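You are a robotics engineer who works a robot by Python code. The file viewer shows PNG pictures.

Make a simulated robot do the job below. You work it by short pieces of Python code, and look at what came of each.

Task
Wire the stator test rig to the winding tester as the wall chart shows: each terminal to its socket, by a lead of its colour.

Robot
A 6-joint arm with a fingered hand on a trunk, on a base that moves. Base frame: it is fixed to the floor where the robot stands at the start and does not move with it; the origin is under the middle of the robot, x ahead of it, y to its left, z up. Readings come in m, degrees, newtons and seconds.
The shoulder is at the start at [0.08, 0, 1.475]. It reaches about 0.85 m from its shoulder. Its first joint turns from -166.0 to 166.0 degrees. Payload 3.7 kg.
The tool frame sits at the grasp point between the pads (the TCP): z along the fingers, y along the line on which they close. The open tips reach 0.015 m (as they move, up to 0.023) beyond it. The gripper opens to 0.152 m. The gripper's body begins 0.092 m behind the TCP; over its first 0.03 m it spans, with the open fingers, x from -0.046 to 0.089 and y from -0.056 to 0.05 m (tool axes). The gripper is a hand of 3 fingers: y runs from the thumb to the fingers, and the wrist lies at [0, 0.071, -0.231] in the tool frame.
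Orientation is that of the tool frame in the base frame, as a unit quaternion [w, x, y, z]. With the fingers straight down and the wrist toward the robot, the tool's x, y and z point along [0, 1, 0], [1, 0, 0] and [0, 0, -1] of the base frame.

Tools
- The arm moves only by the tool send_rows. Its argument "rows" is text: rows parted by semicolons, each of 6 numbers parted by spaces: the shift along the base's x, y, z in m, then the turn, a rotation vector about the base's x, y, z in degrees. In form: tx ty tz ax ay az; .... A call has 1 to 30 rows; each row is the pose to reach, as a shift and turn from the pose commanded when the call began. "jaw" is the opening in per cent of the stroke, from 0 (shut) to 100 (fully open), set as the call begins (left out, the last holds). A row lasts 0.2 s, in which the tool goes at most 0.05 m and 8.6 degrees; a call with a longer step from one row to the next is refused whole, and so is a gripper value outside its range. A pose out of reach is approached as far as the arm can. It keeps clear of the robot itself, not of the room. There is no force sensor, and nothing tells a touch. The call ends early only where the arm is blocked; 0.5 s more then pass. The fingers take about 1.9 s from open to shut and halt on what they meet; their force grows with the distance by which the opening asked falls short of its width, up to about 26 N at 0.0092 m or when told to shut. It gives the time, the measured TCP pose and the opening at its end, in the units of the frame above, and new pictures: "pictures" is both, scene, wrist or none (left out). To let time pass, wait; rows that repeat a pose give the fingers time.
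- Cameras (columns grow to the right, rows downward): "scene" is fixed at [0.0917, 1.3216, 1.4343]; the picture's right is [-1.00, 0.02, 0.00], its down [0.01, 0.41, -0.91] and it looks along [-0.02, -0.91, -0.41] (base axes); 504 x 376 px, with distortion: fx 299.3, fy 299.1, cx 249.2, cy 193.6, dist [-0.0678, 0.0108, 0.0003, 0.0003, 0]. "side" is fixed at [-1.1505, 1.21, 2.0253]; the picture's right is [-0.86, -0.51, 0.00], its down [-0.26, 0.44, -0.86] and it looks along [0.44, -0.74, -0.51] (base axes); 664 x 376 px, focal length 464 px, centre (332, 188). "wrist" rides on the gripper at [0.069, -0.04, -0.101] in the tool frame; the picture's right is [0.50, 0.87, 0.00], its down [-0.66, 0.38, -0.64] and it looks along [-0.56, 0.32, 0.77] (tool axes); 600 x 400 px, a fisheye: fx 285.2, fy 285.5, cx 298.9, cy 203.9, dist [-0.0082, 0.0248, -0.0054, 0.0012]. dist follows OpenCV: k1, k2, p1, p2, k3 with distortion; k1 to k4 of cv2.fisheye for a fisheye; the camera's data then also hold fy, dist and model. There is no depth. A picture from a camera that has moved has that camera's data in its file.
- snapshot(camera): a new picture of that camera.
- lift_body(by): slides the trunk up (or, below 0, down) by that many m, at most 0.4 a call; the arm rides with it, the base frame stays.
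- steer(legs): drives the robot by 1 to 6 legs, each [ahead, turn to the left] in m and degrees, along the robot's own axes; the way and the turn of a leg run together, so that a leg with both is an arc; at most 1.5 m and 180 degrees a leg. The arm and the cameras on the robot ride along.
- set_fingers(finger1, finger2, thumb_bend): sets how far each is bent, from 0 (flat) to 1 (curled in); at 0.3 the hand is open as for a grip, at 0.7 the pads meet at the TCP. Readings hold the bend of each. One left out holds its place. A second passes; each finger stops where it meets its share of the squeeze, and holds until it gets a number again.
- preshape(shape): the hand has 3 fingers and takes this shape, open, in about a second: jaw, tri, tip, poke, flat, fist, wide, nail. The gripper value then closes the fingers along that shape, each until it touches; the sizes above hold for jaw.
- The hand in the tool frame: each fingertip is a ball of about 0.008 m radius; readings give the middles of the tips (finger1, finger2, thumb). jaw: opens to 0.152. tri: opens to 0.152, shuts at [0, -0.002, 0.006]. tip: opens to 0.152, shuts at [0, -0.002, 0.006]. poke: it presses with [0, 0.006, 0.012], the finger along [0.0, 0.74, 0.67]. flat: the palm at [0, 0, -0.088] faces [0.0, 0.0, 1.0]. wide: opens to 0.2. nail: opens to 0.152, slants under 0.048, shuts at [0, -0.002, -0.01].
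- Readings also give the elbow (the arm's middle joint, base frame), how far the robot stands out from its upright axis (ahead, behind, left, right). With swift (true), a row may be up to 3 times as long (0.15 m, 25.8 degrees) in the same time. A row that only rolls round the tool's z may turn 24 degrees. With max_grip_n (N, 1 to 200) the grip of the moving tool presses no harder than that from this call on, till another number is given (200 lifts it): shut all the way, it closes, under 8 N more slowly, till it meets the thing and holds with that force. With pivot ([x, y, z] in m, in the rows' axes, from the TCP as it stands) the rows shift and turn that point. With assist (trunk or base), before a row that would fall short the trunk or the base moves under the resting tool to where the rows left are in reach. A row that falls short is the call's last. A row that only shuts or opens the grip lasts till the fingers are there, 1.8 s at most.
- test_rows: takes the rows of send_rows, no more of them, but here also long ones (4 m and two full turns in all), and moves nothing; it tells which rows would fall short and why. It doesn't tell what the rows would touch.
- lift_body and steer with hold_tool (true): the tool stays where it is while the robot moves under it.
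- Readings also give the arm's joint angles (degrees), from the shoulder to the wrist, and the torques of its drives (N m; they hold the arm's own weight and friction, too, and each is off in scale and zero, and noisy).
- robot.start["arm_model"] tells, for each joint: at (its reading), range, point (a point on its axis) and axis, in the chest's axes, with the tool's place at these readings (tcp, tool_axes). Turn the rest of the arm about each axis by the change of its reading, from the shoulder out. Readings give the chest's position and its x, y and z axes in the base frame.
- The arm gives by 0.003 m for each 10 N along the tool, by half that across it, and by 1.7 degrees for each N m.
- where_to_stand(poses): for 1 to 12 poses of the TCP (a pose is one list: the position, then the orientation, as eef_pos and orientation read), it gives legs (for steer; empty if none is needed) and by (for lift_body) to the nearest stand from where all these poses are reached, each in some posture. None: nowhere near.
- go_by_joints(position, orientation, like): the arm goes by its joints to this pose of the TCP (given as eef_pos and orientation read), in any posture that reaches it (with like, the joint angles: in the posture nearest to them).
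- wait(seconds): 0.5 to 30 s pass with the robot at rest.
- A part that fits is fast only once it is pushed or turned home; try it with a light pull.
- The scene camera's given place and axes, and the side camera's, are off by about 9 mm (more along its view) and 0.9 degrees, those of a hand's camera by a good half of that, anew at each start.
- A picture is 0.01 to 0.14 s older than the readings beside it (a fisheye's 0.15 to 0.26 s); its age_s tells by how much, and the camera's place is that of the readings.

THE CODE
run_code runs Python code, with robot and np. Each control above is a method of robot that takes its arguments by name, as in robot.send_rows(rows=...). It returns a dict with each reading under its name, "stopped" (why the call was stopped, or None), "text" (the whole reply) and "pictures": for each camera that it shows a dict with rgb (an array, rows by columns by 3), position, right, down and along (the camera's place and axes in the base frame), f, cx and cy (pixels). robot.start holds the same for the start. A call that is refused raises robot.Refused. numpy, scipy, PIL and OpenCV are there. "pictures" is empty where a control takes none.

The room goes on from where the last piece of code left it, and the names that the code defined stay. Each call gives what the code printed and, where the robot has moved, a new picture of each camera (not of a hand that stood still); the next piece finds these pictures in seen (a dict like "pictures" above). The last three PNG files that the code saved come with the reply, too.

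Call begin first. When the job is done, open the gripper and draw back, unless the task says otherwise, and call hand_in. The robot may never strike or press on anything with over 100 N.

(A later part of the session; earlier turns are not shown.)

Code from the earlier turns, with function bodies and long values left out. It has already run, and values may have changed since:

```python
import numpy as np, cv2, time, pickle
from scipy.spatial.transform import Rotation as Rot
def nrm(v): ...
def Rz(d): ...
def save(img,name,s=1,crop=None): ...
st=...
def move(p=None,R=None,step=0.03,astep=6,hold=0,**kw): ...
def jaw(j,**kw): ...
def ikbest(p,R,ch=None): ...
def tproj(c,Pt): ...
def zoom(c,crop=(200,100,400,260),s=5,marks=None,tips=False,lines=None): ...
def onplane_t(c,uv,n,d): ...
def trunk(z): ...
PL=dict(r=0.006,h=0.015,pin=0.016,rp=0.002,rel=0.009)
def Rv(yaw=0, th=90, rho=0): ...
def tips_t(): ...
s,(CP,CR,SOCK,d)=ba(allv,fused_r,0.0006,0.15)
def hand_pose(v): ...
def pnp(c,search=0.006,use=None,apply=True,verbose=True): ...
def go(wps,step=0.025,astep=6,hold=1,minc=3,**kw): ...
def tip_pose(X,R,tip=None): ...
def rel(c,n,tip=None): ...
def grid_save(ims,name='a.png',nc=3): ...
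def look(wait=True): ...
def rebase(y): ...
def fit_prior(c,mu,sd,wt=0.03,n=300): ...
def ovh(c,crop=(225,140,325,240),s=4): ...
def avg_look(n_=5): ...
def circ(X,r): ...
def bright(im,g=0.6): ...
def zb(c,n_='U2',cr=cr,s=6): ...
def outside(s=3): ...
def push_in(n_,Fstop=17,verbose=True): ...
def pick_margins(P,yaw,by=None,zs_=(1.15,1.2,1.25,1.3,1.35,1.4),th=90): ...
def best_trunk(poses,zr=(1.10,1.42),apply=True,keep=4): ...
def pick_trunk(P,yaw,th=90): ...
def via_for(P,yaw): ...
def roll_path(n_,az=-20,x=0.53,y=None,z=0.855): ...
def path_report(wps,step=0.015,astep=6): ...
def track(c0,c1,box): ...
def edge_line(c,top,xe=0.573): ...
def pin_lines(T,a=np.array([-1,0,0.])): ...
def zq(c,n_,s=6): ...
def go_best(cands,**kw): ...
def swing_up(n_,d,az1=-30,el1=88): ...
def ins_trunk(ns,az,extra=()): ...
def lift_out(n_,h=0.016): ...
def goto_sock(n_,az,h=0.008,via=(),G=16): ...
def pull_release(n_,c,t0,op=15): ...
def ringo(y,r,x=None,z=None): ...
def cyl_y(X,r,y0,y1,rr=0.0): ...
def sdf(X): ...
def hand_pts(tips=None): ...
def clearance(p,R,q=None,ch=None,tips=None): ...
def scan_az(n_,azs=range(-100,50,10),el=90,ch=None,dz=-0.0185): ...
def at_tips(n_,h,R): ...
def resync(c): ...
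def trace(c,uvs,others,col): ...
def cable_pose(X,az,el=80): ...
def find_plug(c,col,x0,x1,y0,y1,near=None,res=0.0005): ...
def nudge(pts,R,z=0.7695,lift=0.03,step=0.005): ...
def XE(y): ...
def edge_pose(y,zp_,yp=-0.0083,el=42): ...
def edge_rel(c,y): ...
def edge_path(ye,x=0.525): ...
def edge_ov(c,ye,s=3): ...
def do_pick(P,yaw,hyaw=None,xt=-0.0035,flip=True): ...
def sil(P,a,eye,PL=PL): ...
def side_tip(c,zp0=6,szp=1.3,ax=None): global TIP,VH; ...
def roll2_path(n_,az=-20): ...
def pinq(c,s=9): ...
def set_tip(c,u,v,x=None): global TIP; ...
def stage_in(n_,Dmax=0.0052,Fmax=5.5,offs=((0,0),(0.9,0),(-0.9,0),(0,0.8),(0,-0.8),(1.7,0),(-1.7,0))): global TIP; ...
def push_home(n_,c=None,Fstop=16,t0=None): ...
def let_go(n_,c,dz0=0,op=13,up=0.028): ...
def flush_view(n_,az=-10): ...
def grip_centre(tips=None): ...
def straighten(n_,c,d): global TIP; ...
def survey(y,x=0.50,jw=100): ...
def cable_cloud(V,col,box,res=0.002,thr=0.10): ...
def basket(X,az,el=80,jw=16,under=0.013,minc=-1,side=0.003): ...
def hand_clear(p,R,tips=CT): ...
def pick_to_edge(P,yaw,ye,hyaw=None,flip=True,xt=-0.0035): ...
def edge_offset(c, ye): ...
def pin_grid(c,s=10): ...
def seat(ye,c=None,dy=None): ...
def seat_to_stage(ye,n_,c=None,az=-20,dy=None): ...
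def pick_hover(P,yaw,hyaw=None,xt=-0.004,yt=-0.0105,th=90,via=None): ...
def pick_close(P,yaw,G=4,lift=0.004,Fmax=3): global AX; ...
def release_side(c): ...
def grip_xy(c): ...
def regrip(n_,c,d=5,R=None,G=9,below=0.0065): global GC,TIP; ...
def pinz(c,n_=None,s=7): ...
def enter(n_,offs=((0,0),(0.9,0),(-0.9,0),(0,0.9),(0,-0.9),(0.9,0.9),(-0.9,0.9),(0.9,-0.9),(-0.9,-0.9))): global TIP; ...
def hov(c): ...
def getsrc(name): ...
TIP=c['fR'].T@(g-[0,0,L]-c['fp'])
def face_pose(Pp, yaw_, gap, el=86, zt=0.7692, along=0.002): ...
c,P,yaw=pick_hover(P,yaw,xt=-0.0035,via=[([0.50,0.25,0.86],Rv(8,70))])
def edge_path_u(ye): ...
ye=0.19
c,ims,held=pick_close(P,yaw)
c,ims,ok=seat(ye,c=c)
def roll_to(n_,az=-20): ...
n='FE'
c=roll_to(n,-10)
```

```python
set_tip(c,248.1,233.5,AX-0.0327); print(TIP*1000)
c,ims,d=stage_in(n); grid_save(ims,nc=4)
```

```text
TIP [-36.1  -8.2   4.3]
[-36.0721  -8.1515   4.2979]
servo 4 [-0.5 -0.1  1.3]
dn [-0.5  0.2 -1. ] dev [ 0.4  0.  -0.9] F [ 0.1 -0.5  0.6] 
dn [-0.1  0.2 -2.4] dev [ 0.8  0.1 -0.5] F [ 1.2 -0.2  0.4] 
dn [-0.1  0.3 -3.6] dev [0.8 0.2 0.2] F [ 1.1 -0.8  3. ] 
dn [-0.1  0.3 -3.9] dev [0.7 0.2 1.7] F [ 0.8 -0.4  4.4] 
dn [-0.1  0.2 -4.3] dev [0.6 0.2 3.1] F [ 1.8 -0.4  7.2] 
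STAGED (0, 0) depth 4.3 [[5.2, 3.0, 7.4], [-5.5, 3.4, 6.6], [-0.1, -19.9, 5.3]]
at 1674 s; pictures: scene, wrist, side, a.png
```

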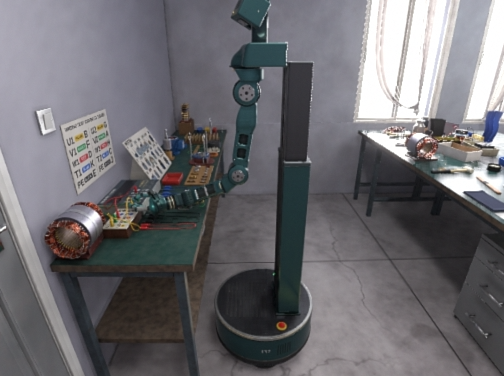

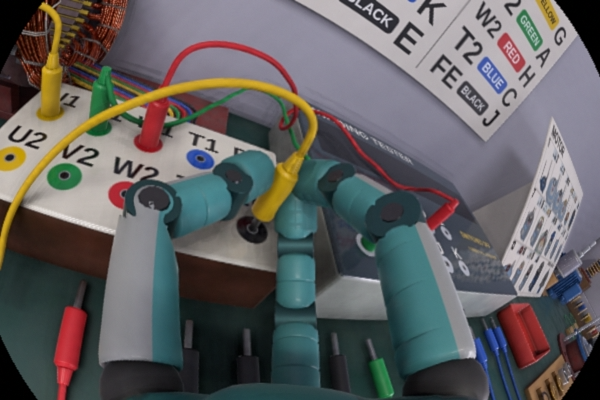

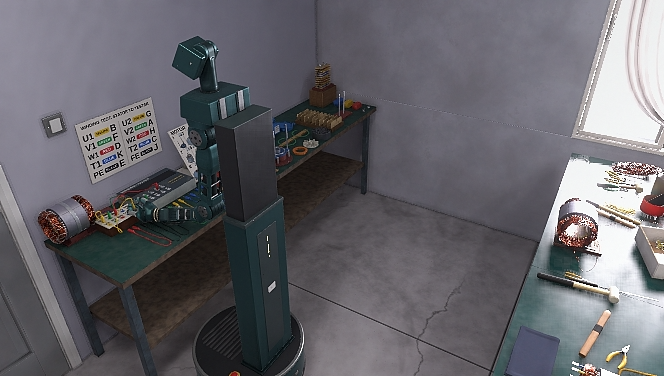

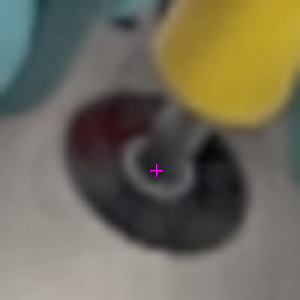

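```python
release_side(c); ins_trunk(['FE','B'],-45)
c,u,ims=swing_up(n,d,az1=-45,el1=88); grid_save(ims)
```

```text
trunk 1.31 margin 31 (now 1.31: 32)
Traceback (most recent call last):
  File "code226", line 2, in <module>
    c,u,ims=swing_up(n,d,az1=-45,el1=88); grid_save(ims)
            ~~~~~~~~^^^^^^^^^^^^^^^^^^^^
RuntimeError: clearance (-2.4, 'dist1', 'box')
at 1681 s; pictures: scene, wrist, side
```

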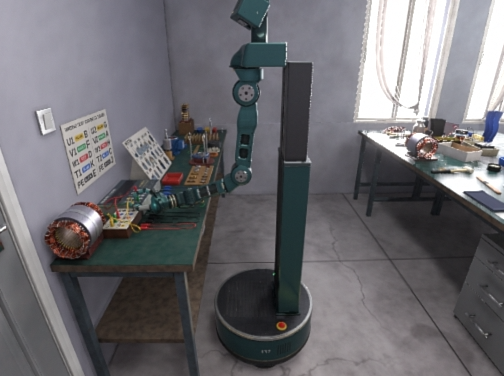

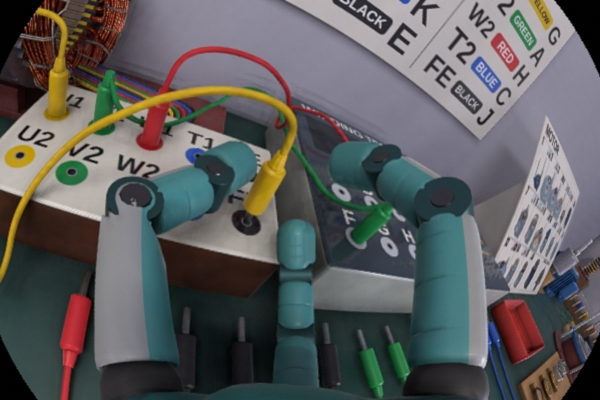

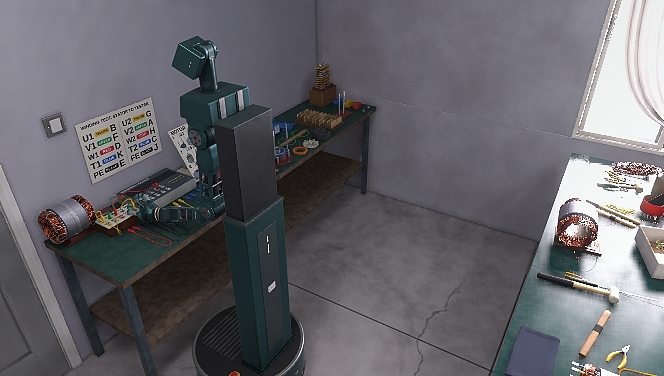

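```python
print(clearance(st.p,st.R)); print(getsrc('over'))
move(st.p+[0,0,0.004],step=0.004,hold=1); print(clearance(st.p,st.R))
c,u,ims=swing_up(n,d,az1=-45,el1=88); grid_save(ims)
```

```text
(-0.2, 'dist1', 'box')
None
(7.7, 'dj1', 'box')
standing [7.  2.5 3.4] score 3.03
pnp n=8 med 0.05 px max 0.1; true-cmd [ 1.4  0.1 -0.3] [0.21 0.   0.16]
at 1691 s; pictures: scene, wrist, side, a.png
```

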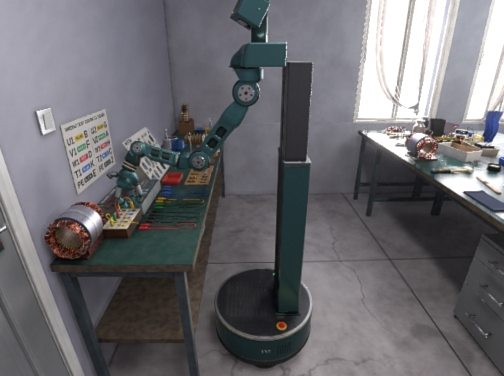

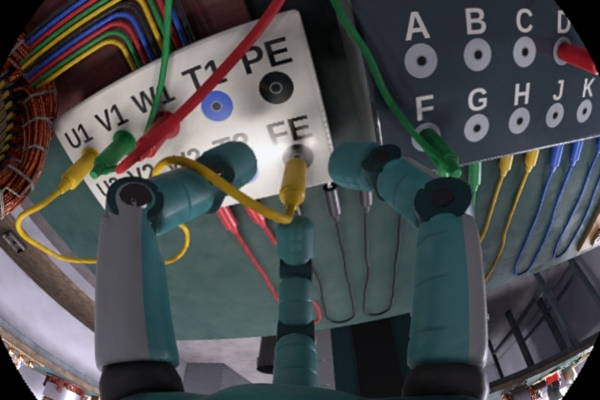

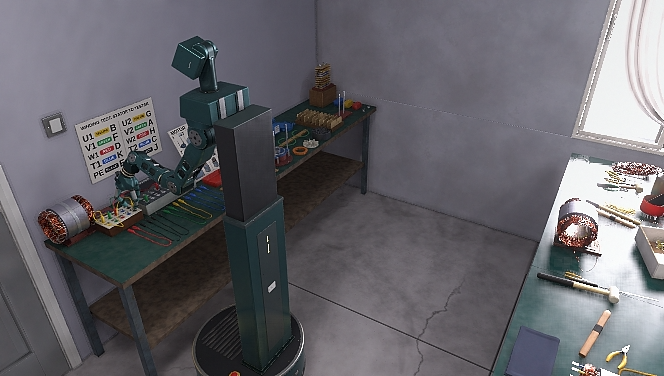

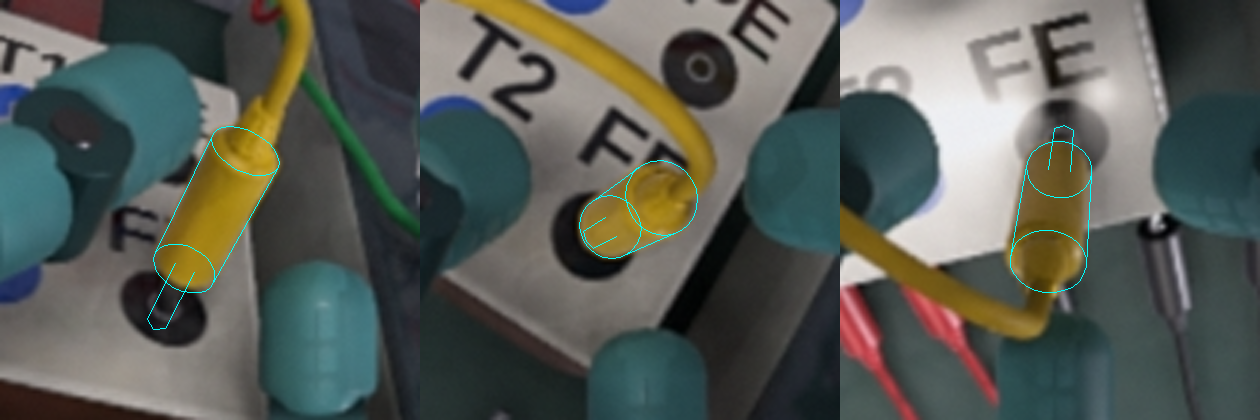

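```python
c=regrip(n,c,d=6.3,R=Rv(-45,90),G=9); ims=[zoom(c,(230,120,370,260),3)]
c=lift_out(n,h=0.018); ims.append(zoom(c,(230,120,370,260),3)); grid_save(ims,nc=2); save(pinz(c,n),'b.png')
```

```text
grip off [ 1.2 -2.5] r 12.4 [[13.2, 8.1, 6.0], [-9.0, 4.5, 6.5], [0.1, -10.8, 6.3]]
grip off [ 0.1 -0.1] r 12.4 [[13.2, 8.1, 6.0], [-9.0, 4.5, 6.5], [0.1, -10.8, 6.3]]
TIP [ 2.9  1.4 46.9] lean 1.4 [[12.5, 6.6, 5.9], [-9.4, 4.8, 5.1], [0.1, -10.8, 6.3]]
lift [-0.3  0.  -0.6] dev [ 1.2  0.5 -0.8] F [-1.   0.6 -0.5] 
lift [-0.3  0.  11.8] dev [ 1.3  0.6 -0.4] F [-0.8  0.8 -1.4]
at 1705 s; pictures: scene, wrist, side, a.png, b.png
```

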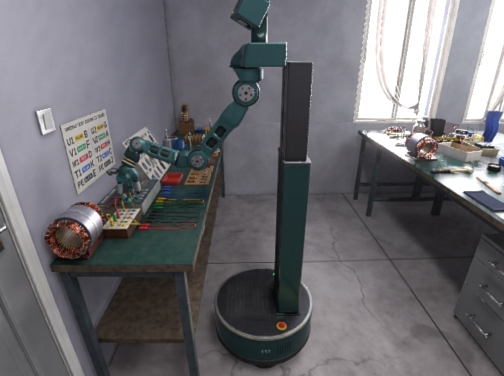

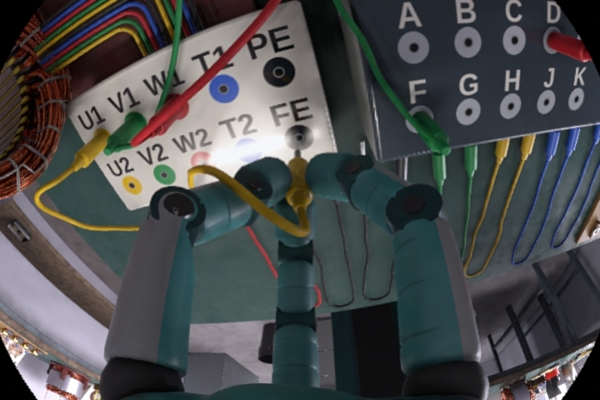

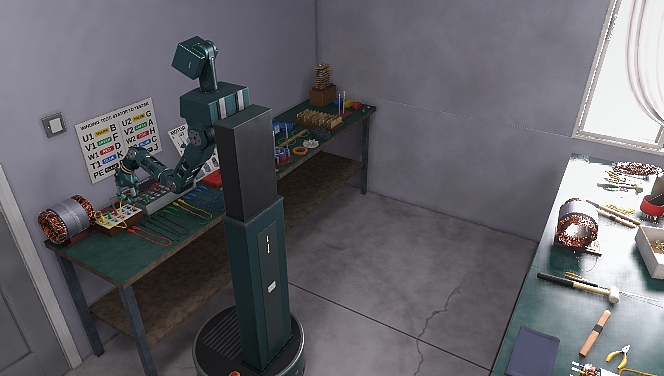

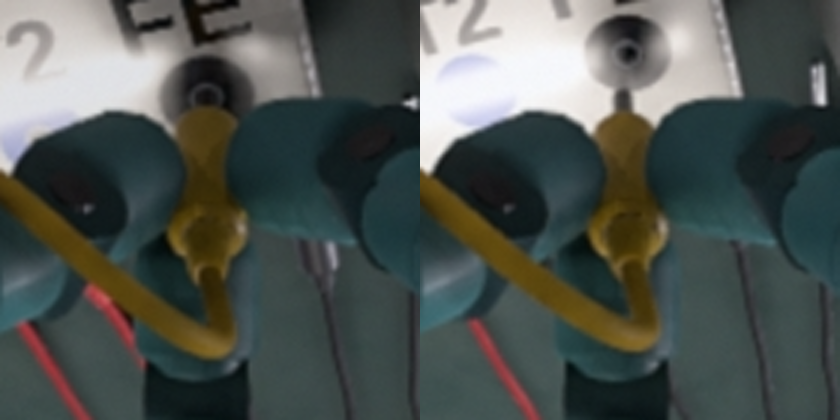

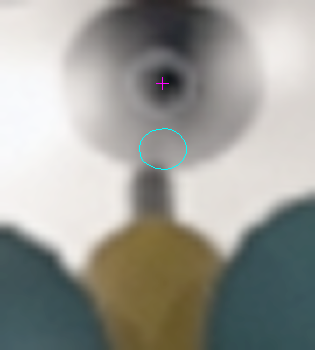

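```python
jaw(0,max_grip_n=15); move(st.p+[0,0,0.02],step=0.01,hold=1); c=avg_look(3); pnp(c); print(tips_t(),grip_centre())
def pinz2(c,s=10):
    uv=tproj(c,TIP)[0]; x0,y0=int(uv[0]-18),int(uv[1]-12); print('origin',x0,y0,'scale',s,'pred',uv.round(1))
    return bright(zoom(c,(x0,y0,x0+36,y0+40),s,lines=pin_lines(TIP,nrm(TIP-GC))[:1]),0.8)
save(np.hstack([pinz2(c),zoom(c,(250,130,350,230),4)]),'a.png'); print(getsrc('onplane_t'),getsrc('pin_lines'))
```

```text
pnp n=11 med 0.08 px max 0.2; true-cmd [ 1.3 -0.4 -0.1] [ 0.13 -0.14  0.21]
[[12.1, 7.1, 6.1], [-8.4, 5.4, 4.0], [0.1, -11.3, 6.3]] (array([0.0023, 0.0004, 0.0055]), np.float64(0.01186596360152366))
origin 280 134 scale 10 pred [298.8 146.8]
None None
at 1707 s; pictures: scene, wrist, side, a.png
```

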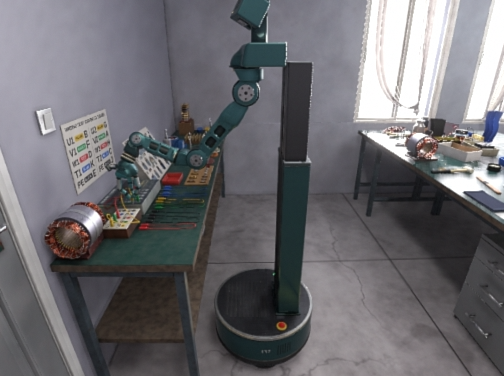

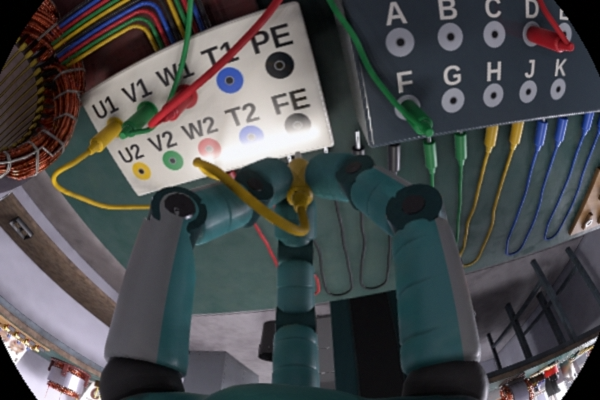

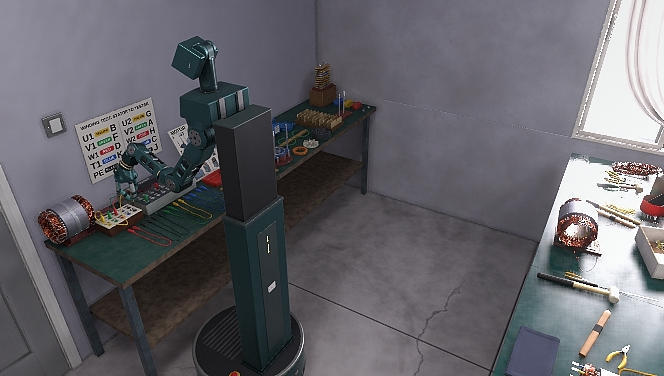

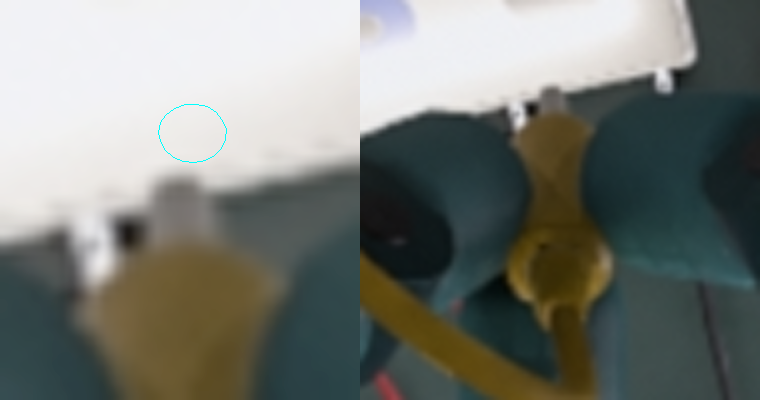

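```python
print(getsrc('fit_prior')); print(getsrc('hand_pose')); print(PL)
for z0 in (12,14):
    VH,s_=fit_prior(c,[1.5,0.5,z0,-3,3],[1,1,1.5,5,5]); Pp,a=hand_pose(VH); T=Pp+a*(PL['h']+PL['pin']); print(VH.round(1),s_,(T*1000).round(1),tproj(c,T).round(1),a.round(3))
save(ovh(c,(260,135,340,215)),'a.png')
```

```text
('h35.py', "def fit_prior(c,mu,sd,wt=0.03,n=300):\n    pf=lambda X:tproj(c,X); caps=fing_caps(c['tips']); mu=np.array(mu,float); sd=np.array(sd,float); S=np.array([1,1,1,3,3.])\n    def mk(v):\n        P,a=hand_pose(v); pts,nn,tag=sil2(P,a,CP); return (~hidden(pts,caps))*np.array([1,1.6,1.3,1.5,2.5,0.6])[tag]\n    def sc(x,sig,w):\n        v=x*S; P,a=hand_pose(v); pts,nn,tag=sil2(P,a,CP)\n        if len(pts)!=len(w): w=mk(v)\n        return -edge_score(c,pf,pts,nn,sig,w).sum()/max(w.sum(),35)+wt*(((v-mu)/sd)**2).sum()\n    rng=np.random.default_rng(0); w=mk(mu)\n    X=sorted([mu/S]+[(mu+rng.normal(size=5)*sd*1.3)/S for _ in range(n)],key=lambda x:sc(x,1.1,w))[:3]; best=None\n    for x in X:\n        for sig in (1.0,0.6):\n            w=mk(x*S)\n            s=minimize(sc,x,args=(sig,w),method='Nelder-Mead',options=dict(initial_simplex=np.vstack([x,x+np.eye(5)*0.5]),xatol=0.03,fatol=5e-4,maxfev=500)); x=s.x\n        if best is None or s.fun<best[0]: best=(s.fun,x*S)\n    return best[1],-best[0]\n")
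('h17.py', 'def hand_pose(v):\n    # v: x,y,z of the centre in the tool frame (mm); angle from tool z toward +x; angle toward +y (deg)\n    th,ph=np.radians(v[3]),np.radians(v[4])\n    return np.array(v[:3])/1000,np.array([np.sin(th)*np.cos(ph),np.sin(ph),np.cos(th)*np.cos(ph)])\n')
{'r': 0.006, 'h': 0.0145, 'pin': 0.0186, 'rp': 0.002, 'rel': 0.009}
[ 2.2  0.9 12.8 -7.6  1.1] 2.6082525357022037 [-2.1  1.5 45.6] [[294.8 154.3]] [-0.132  0.019  0.991]
[ 1.7  1.1 13.8 -7.6  1.1] 2.623674026671724 [-2.6  1.8 46.6] [[294.8 154.4]] [-0.132  0.02   0.991]
at 1707 s; pictures: a.png
```

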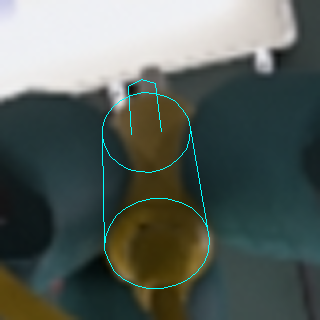

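```python
def set_vtip(c,u,v,L=0.0411):
    global TIP,GC
    GC=grip_centre()[0]; z=GC[2]+L
    for k in range(3):
        T=onplane_t(c,np.array([[u,v]]),[0,0,1],z)[0]; z+=L-np.linalg.norm(T-GC)
    TIP=T; a=nrm(TIP-GC); print('TIP',(TIP*1000).round(1),'tilt %.1f'%np.degrees(np.arccos(a[2])))
def Rup(az):
    R=Rv(az,90); a=R@nrm(TIP-GC); ax=np.cross(a,[0,0,-1]); return Rot.from_rotvec(nrm(ax)*np.arcsin(np.linalg.norm(ax))).as_matrix()@R
set_vtip(c,297.5,153.5,0.0407)
n='B'; R=Rup(-45)
W=[(tip_pose(np.array([0.61,0.115,0.895]),R),R),(tip_pose(np.array([0.635,0.03,0.895]),R),R),(tip_pose(SOCK[n]+[0,0,0.05],R),R),(tip_pose(SOCK[n]+[0,0,0.008],R),R)]
path_report(W); print(ikbest(tip_pose(SOCK[n]+[0,0,-0.03],R),R)[1])
go(W,step=0.012,astep=5,minc=0); c=avg_look(3); pnp(c); print(rel(c,n),tips_t()); save(np.hstack([pinz2(c),zoom(c,(250,110,350,210),4)]),'a.png')
```

```text
TIP [-1.   2.7 46. ] tilt 5.8
margins [29, 26, 26, 26, 31, 37] jump 2 (31.6, 'dist1', 'plug')
43.73656938054246
pnp n=5 med 0.04 px max 0.1; true-cmd [ 0.7  0.4 -0.3] [ 0.03 -0.02  0.27]
[0.7 0.4 7.7] [[12.1, 7.1, 6.1], [-8.4, 5.4, 4.0], [0.1, -11.3, 6.3]]
origin 279 141 scale 10 pred [297.5 153.5]
at 1711 s; pictures: scene, wrist, side, a.png
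```

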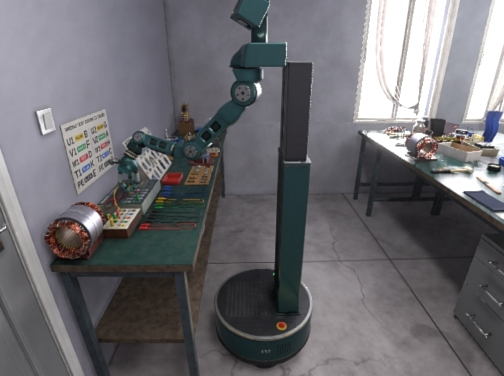

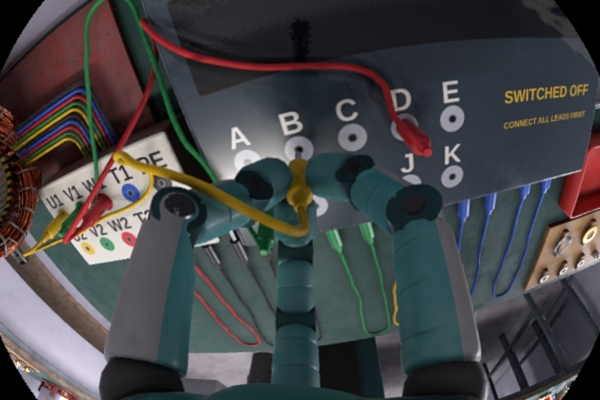

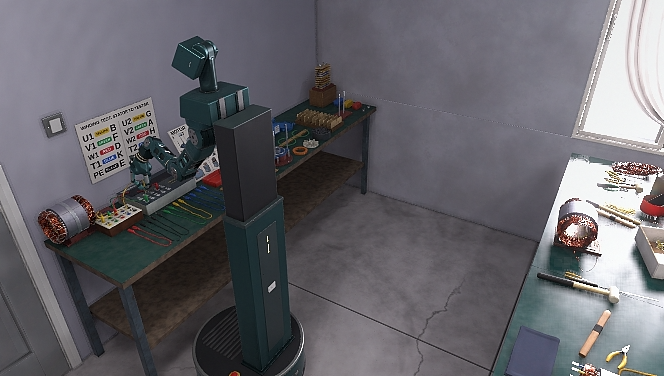

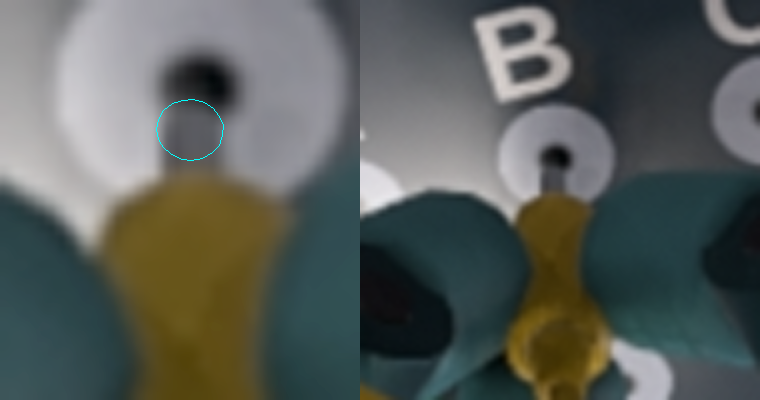

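```python
c,t0,ims=enter(n)
c,t0,dep,dz0=push_home(n,t0=t0); ims.append(cv2.resize(zoom(c,(250,120,350,220),4),ims[0].shape[1::-1])); grid_save(ims,nc=4)
```

```text
servo 1 [-0.   0.4  1.9]
(0, 0) 0.3:0N 2.3:1N 4.2:2N
start [-0.2 -0.3 -4.2] dev [ 0.5  0.3 -0.5] F [ 0.  -0.3  0.4] 
4.2:0N 7.1:4N 10.6:3N 12.8:4N 13.8:7N 14.9:9N 15.7:12N 19.2:10N 20.2:13N 20.6:16N 20.9:19N lat [1.2 0.5] [[12.1, 7.1, 6.1], [-6.7, 4.5, 4.0], [0.1, -10.6, 6.3]]
at 1730 s; pictures: scene, wrist, side, a.png
```

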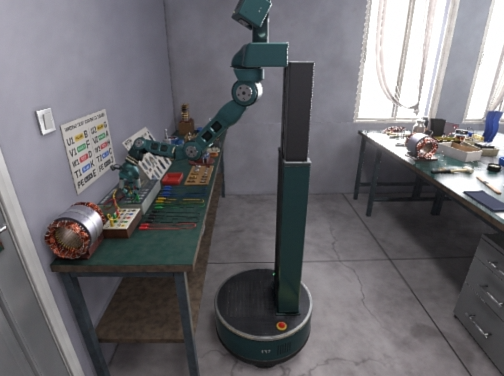

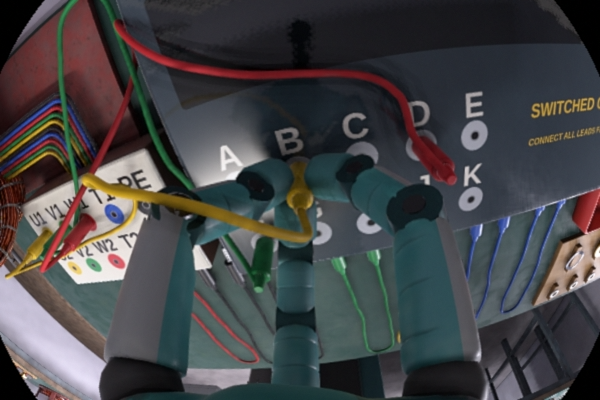

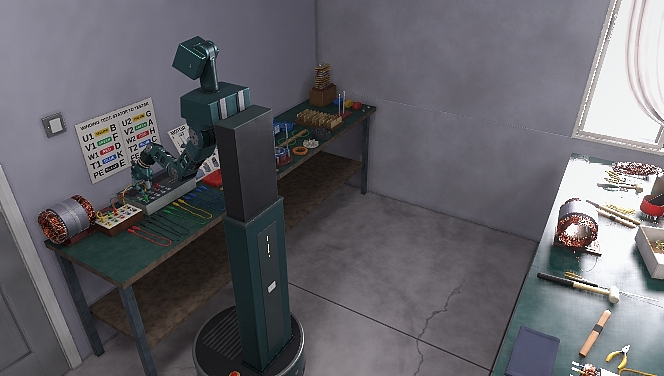

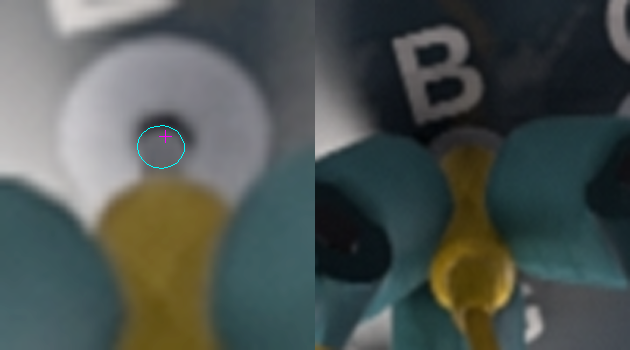

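```python
let_go(n,c,dz0); c,im=flush_view(n); save(im,'b.png')
V=survey(0.17); save(np.vstack([np.hstack([V[0]['rgb'],V[1]['rgb']]),np.hstack([V[2]['rgb'],V[2]['rgb']*0])]),'a.png')
```

```text
pnp n=10 med 0.06 px max 0.1; true-cmd [-0.2  0.7 -0.5] [-0.35 -0.12 -0.28]
at 1746 s; pictures: scene, wrist, side, b.png, a.png
```

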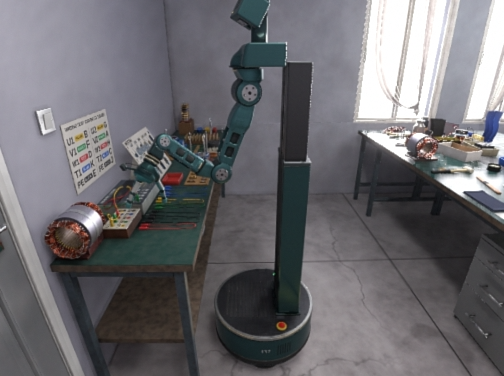

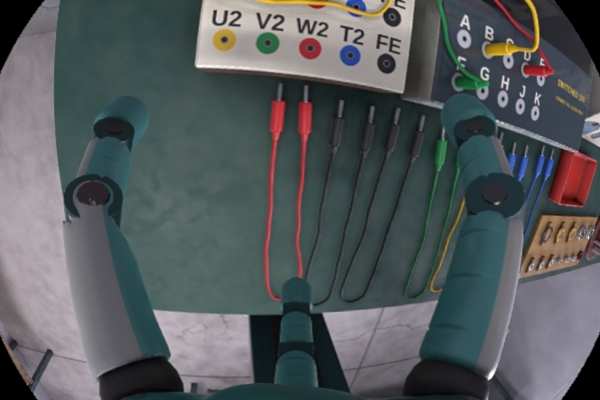

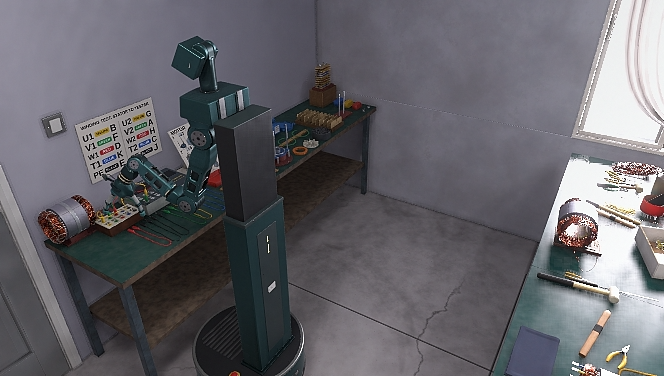

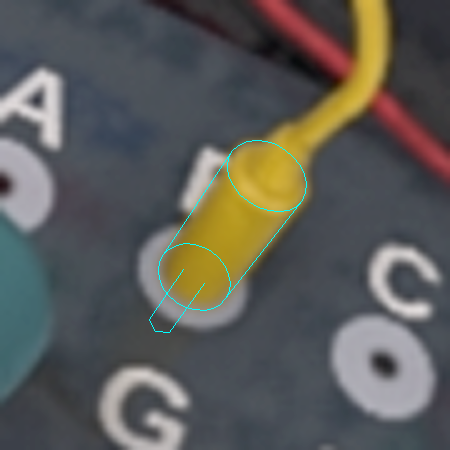

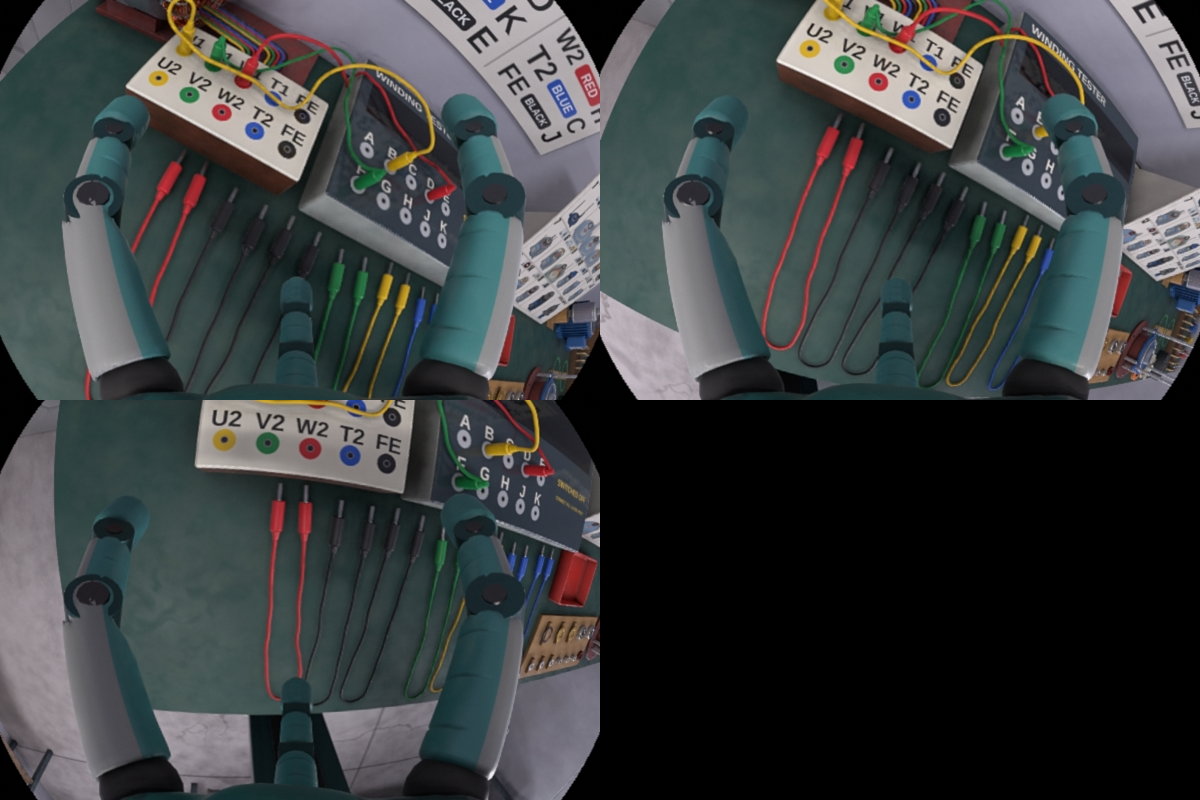

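```python
def survey2(y,x=0.55,z=0.95,jw=100):
    jaw(jw); V=[]
    for p,R in (([x,y-0.03,z],Rv(0,28)),([x,y+0.01,z+0.01],Rv(-10,48)),([x+0.04,y+0.03,z+0.01],Rv(-35,68))):
        go([(p,R)],step=0.035,astep=8); c=look(); pnp(c,verbose=False); V.append(c)
    return V
def vsave(V,name='a.png',crop=(60,0,540,260),s=1.5):
    ims=[zoom(v,crop,s) for v in V]; grid_save(ims,name,nc=2)
V=survey2(0.15); vsave(V,s=1.5); print(getsrc('depth_of')[1])
```

```text
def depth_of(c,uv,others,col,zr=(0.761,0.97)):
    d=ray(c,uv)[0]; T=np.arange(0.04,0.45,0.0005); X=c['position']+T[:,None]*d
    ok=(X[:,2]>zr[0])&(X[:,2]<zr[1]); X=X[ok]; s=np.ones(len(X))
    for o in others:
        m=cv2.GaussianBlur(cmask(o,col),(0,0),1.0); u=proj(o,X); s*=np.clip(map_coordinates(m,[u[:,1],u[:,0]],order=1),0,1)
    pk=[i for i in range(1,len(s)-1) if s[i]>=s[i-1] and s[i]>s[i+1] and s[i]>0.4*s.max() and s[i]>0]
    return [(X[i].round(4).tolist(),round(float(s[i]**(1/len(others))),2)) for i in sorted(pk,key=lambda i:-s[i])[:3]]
at 1752 s; pictures: scene, wrist, side, a.png
```

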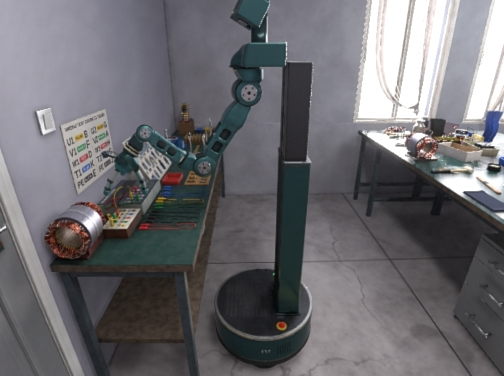

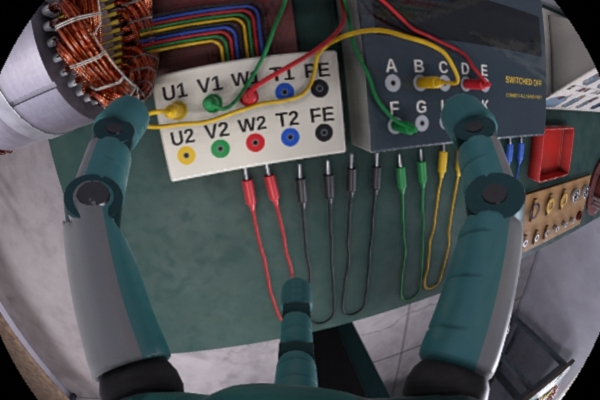

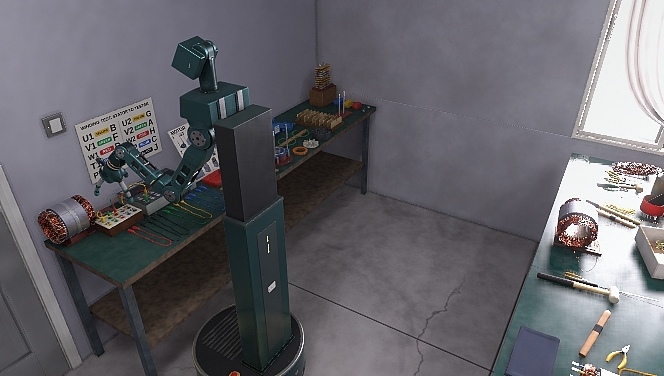

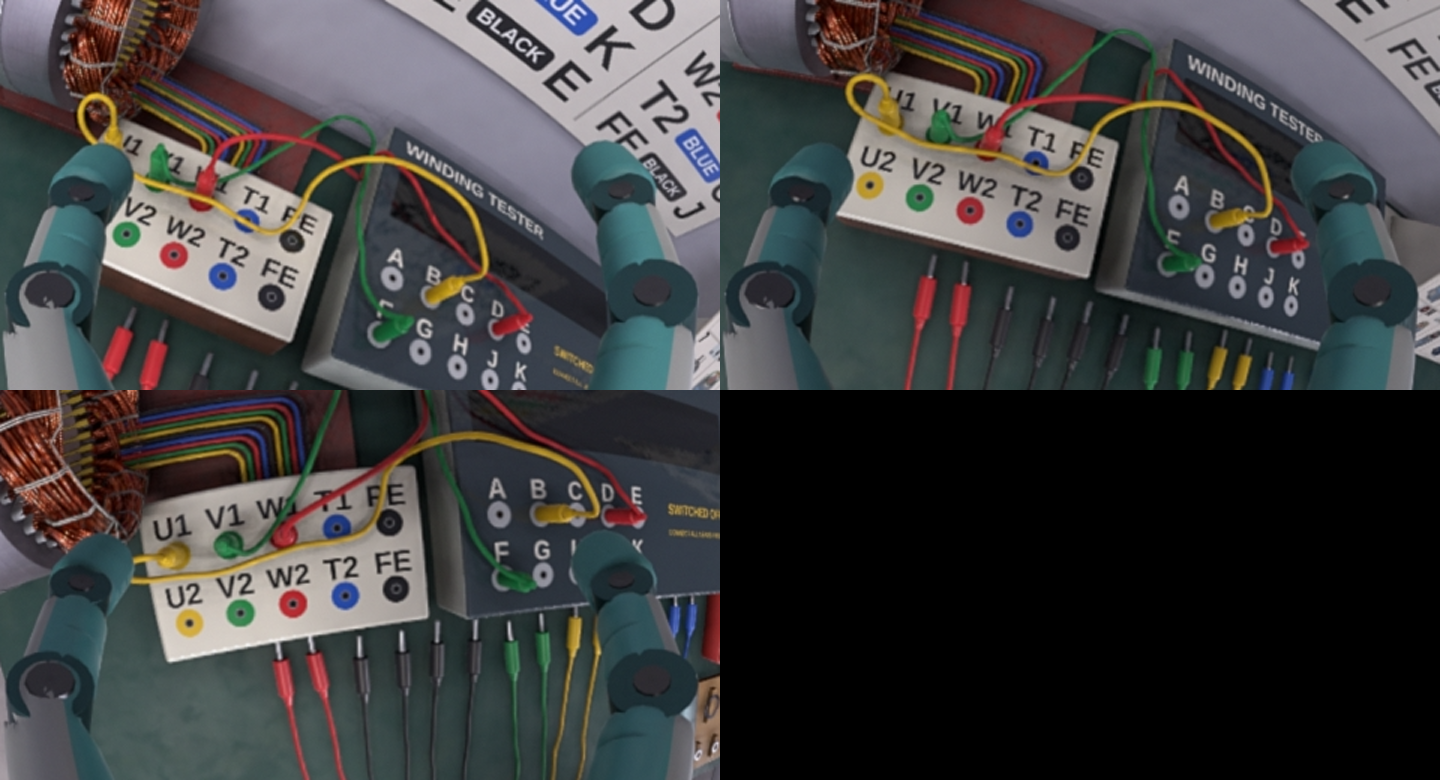

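```python
def px(x,y,crop=(60,0),s=1.5): return (crop[0]+x/s,crop[1]+y/s)
_=trace(V[0],[px(*q) for q in [(82,115),(150,183),(200,203),(245,224),(272,231),(297,210),(318,172),(350,160),(400,160),(450,185),(478,225),(485,265)]],V[1:],'yellow')
_=trace(V[0],[px(*q) for q in [(222,148),(260,137),(320,148),(420,200),(470,265)]],V[1:],'red')
_=trace(V[0],[px(*q) for q in [(362,200),(362,250),(372,290)]],V[1:],'green')
```

```text
(114.66666666666666, 76.66666666666667) [([0.634, 0.2738, 0.86], 0.16)]
(160.0, 122.0) [([0.629, 0.2225, 0.8278], 0.25)]
(193.33333333333334, 135.33333333333334) [([0.6348, 0.1887, 0.8198], 0.24)]
(223.33333333333334, 149.33333333333334) [([0.6355, 0.1561, 0.8173], 0.2)]
(241.33333333333334, 154.0) [([0.6413, 0.1375, 0.8135], 0.22)]
(258.0, 140.0) [([0.6611, 0.1275, 0.8195], 0.24)]
(272.0, 114.66666666666667) [([0.6731, 0.1283, 0.8513], 0.24)]
(293.33333333333337, 106.66666666666667) [([0.6817, 0.1143, 0.8658], 0.28)]
(326.6666666666667, 106.66666666666667) [([0.6833, 0.0893, 0.8853], 0.29)]
(360.0, 123.33333333333333) [([0.6731, 0.059, 0.898], 0.28), ([0.5966, 0.1021, 0.9683], 0.21)]
(378.6666666666667, 150.0) [([0.642, 0.046, 0.9122], 0.27), ([0.6571, 0.0344, 0.8968], 0.25)]
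(383.3333333333333, 176.66666666666666) [([0.6487, 0.0102, 0.877], 0.24), ([0.6496, 0.0094, 0.876], 0.24)]
(208.0, 98.66666666666667) [([0.6479, 0.1875, 0.8642], 0.33)]
(233.33333333333334, 91.33333333333333) [([0.6559, 0.1702, 0.8774], 0.34)]
(273.33333333333337, 98.66666666666667) [([0.6733, 0.1357, 0.872], 0.3)]
(340.0, 133.33333333333334) [([0.7151, 0.042, 0.8286], 0.25)]
(373.3333333333333, 176.66666666666666) [([0.6915, -0.023, 0.8157], 0.2)]
(301.33333333333337, 133.33333333333334) [([0.7138, 0.0778, 0.7965], 0.14)]
(301.33333333333337, 166.66666666666666) [([0.6499, 0.0767, 0.8261], 0.15), ([0.6507, 0.0763, 0.8249], 0.15)]
(308.0, 193.33333333333334) [([0.5802, 0.0957, 0.9068], 0.2)]
at 1752 s; pictures: none, as the robot has not moved
```

```python
X=[0.680,0.075,0.892]
jaw(20); ims=basket(X,-42,el=75)
W=[([0.68,0.10,0.945],Rv(-40,70)),([0.685,0.115,0.985],Rv(-40,62))]; path_report(W); go(W,step=0.015); c=look(); ims.append(cv2.resize(c['rgb'],(600,400)))
save(np.hstack(ims),'a.png')
```

```text
[[5.5, 3.8, 9.1], [-6.2, 3.8, 8.6], [0.0, -8.1, 8.2]]
margins [44, 39, 37] jump 3 (55.9, 'cam', 'wall')
at 1765 s; pictures: scene, wrist, side, a.png
```

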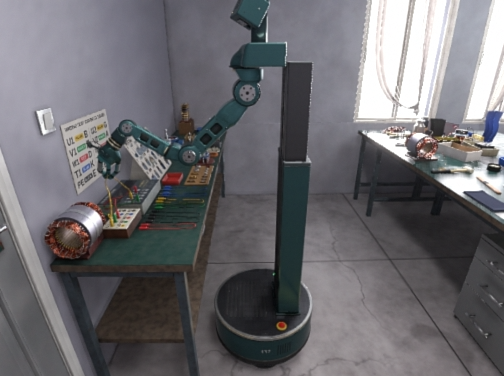

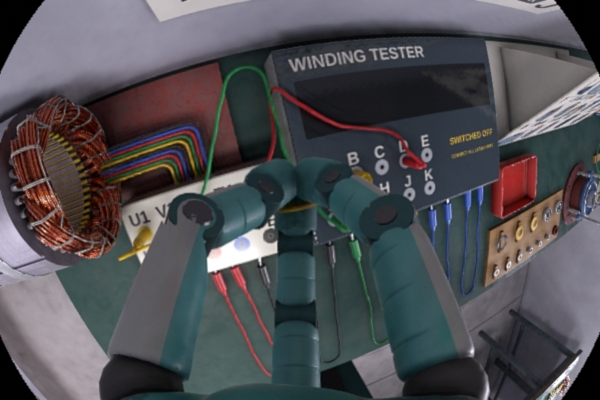

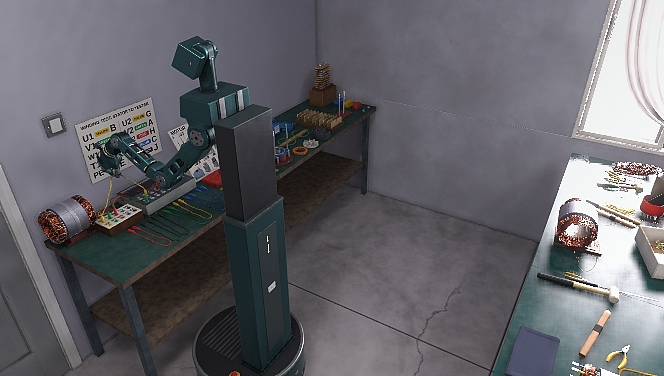

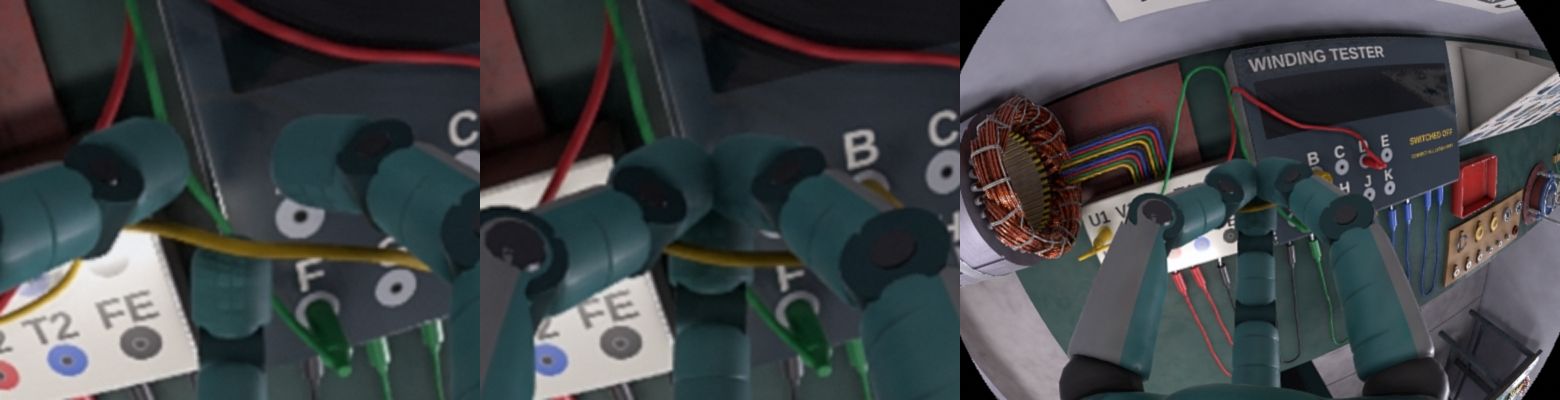

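```python
go([([0.70,0.15,0.995],Rv(-40,58))],step=0.012); c=look()
def outs(s=5):
    a=robot.snapshot(camera='scene')['pictures']['scene']['rgb']; b=robot.snapshot(camera='side')['pictures']['side']['rgb']
    return np.hstack([cv2.resize(np.ascontiguousarray(a[130:260,60:190]),None,fx=s,fy=s,interpolation=cv2.INTER_CUBIC),cv2.resize(np.ascontiguousarray(b[120:250,60:200]),None,fx=s,fy=s,interpolation=cv2.INTER_CUBIC)])
try: save(outs(),'a.png')
except Exception as e: print(e); outside()
```

```text
at 1767 s; pictures: scene, wrist, side, a.png
```

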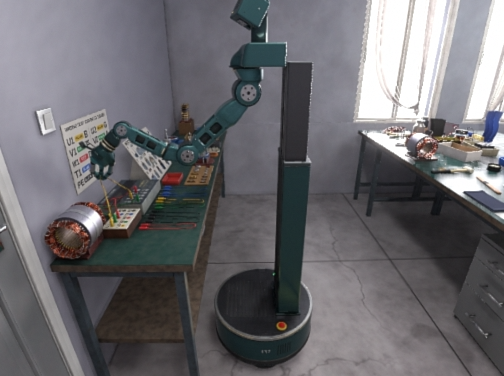

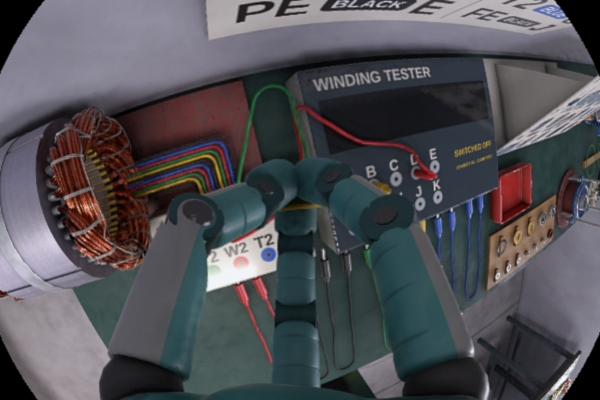

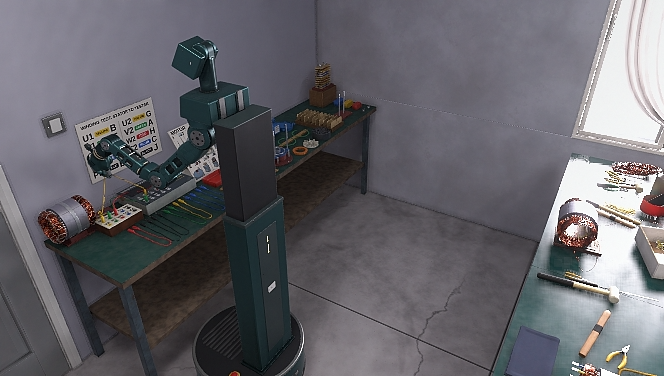

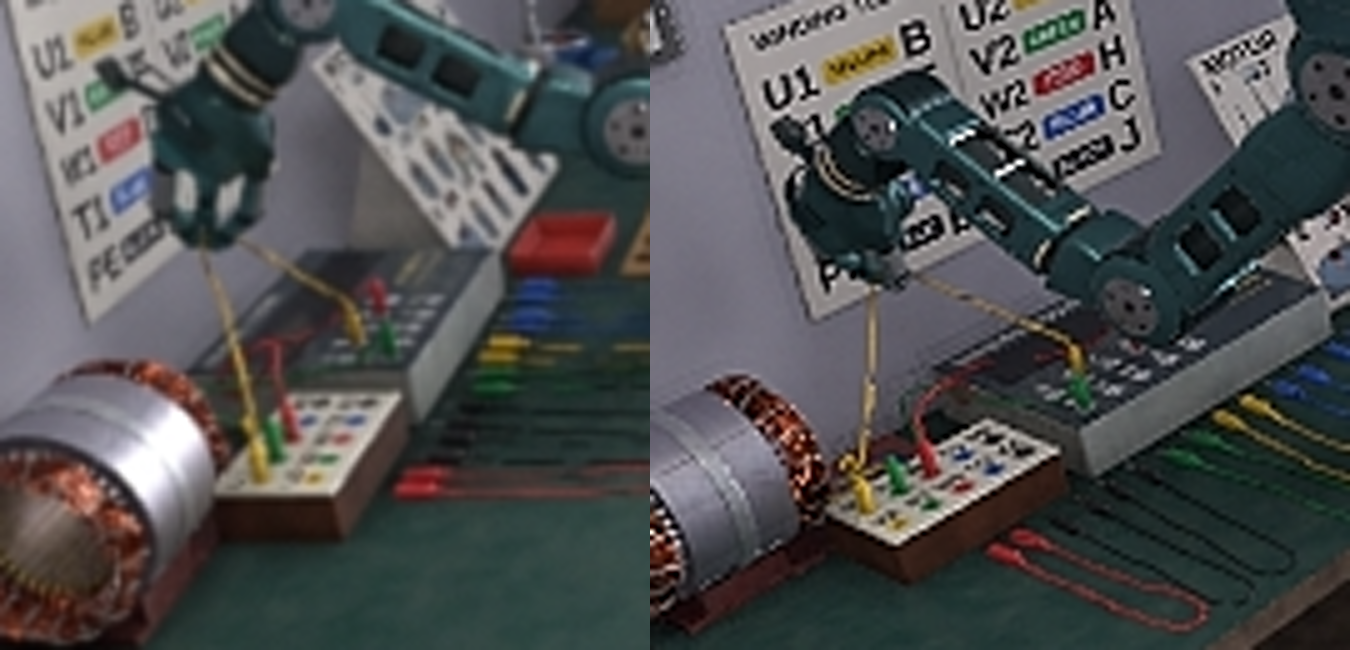

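```python
def lay_back(y,az=-40,via=None,x=0.755,z=0.865):
    W=(via or [])+[([x-0.02,y,0.925],Rv(az,58)),([x,y,z],Rv(az,58))]; go(W,step=0.015); jaw(60)
    go([(st.p-st.R[:,2]*0.035+[0,0,0.015],st.R),([0.66,y,0.98],Rv(az*0.7,58))],step=0.02); jaw(100)
    go([([0.58,0.11,0.96],Rv(-15,50))],step=0.03); c=look(); pnp(c); return c
c=lay_back(0.125); save(zoom(c,(60,0,540,260),2.5),'a.png')
```

```text
pnp n=11 med 0.06 px max 0.1; true-cmd [ 0.5  0.  -0.1] [-0.34  0.08  0.1 ]
at 1776 s; pictures: scene, wrist, side, a.png
```

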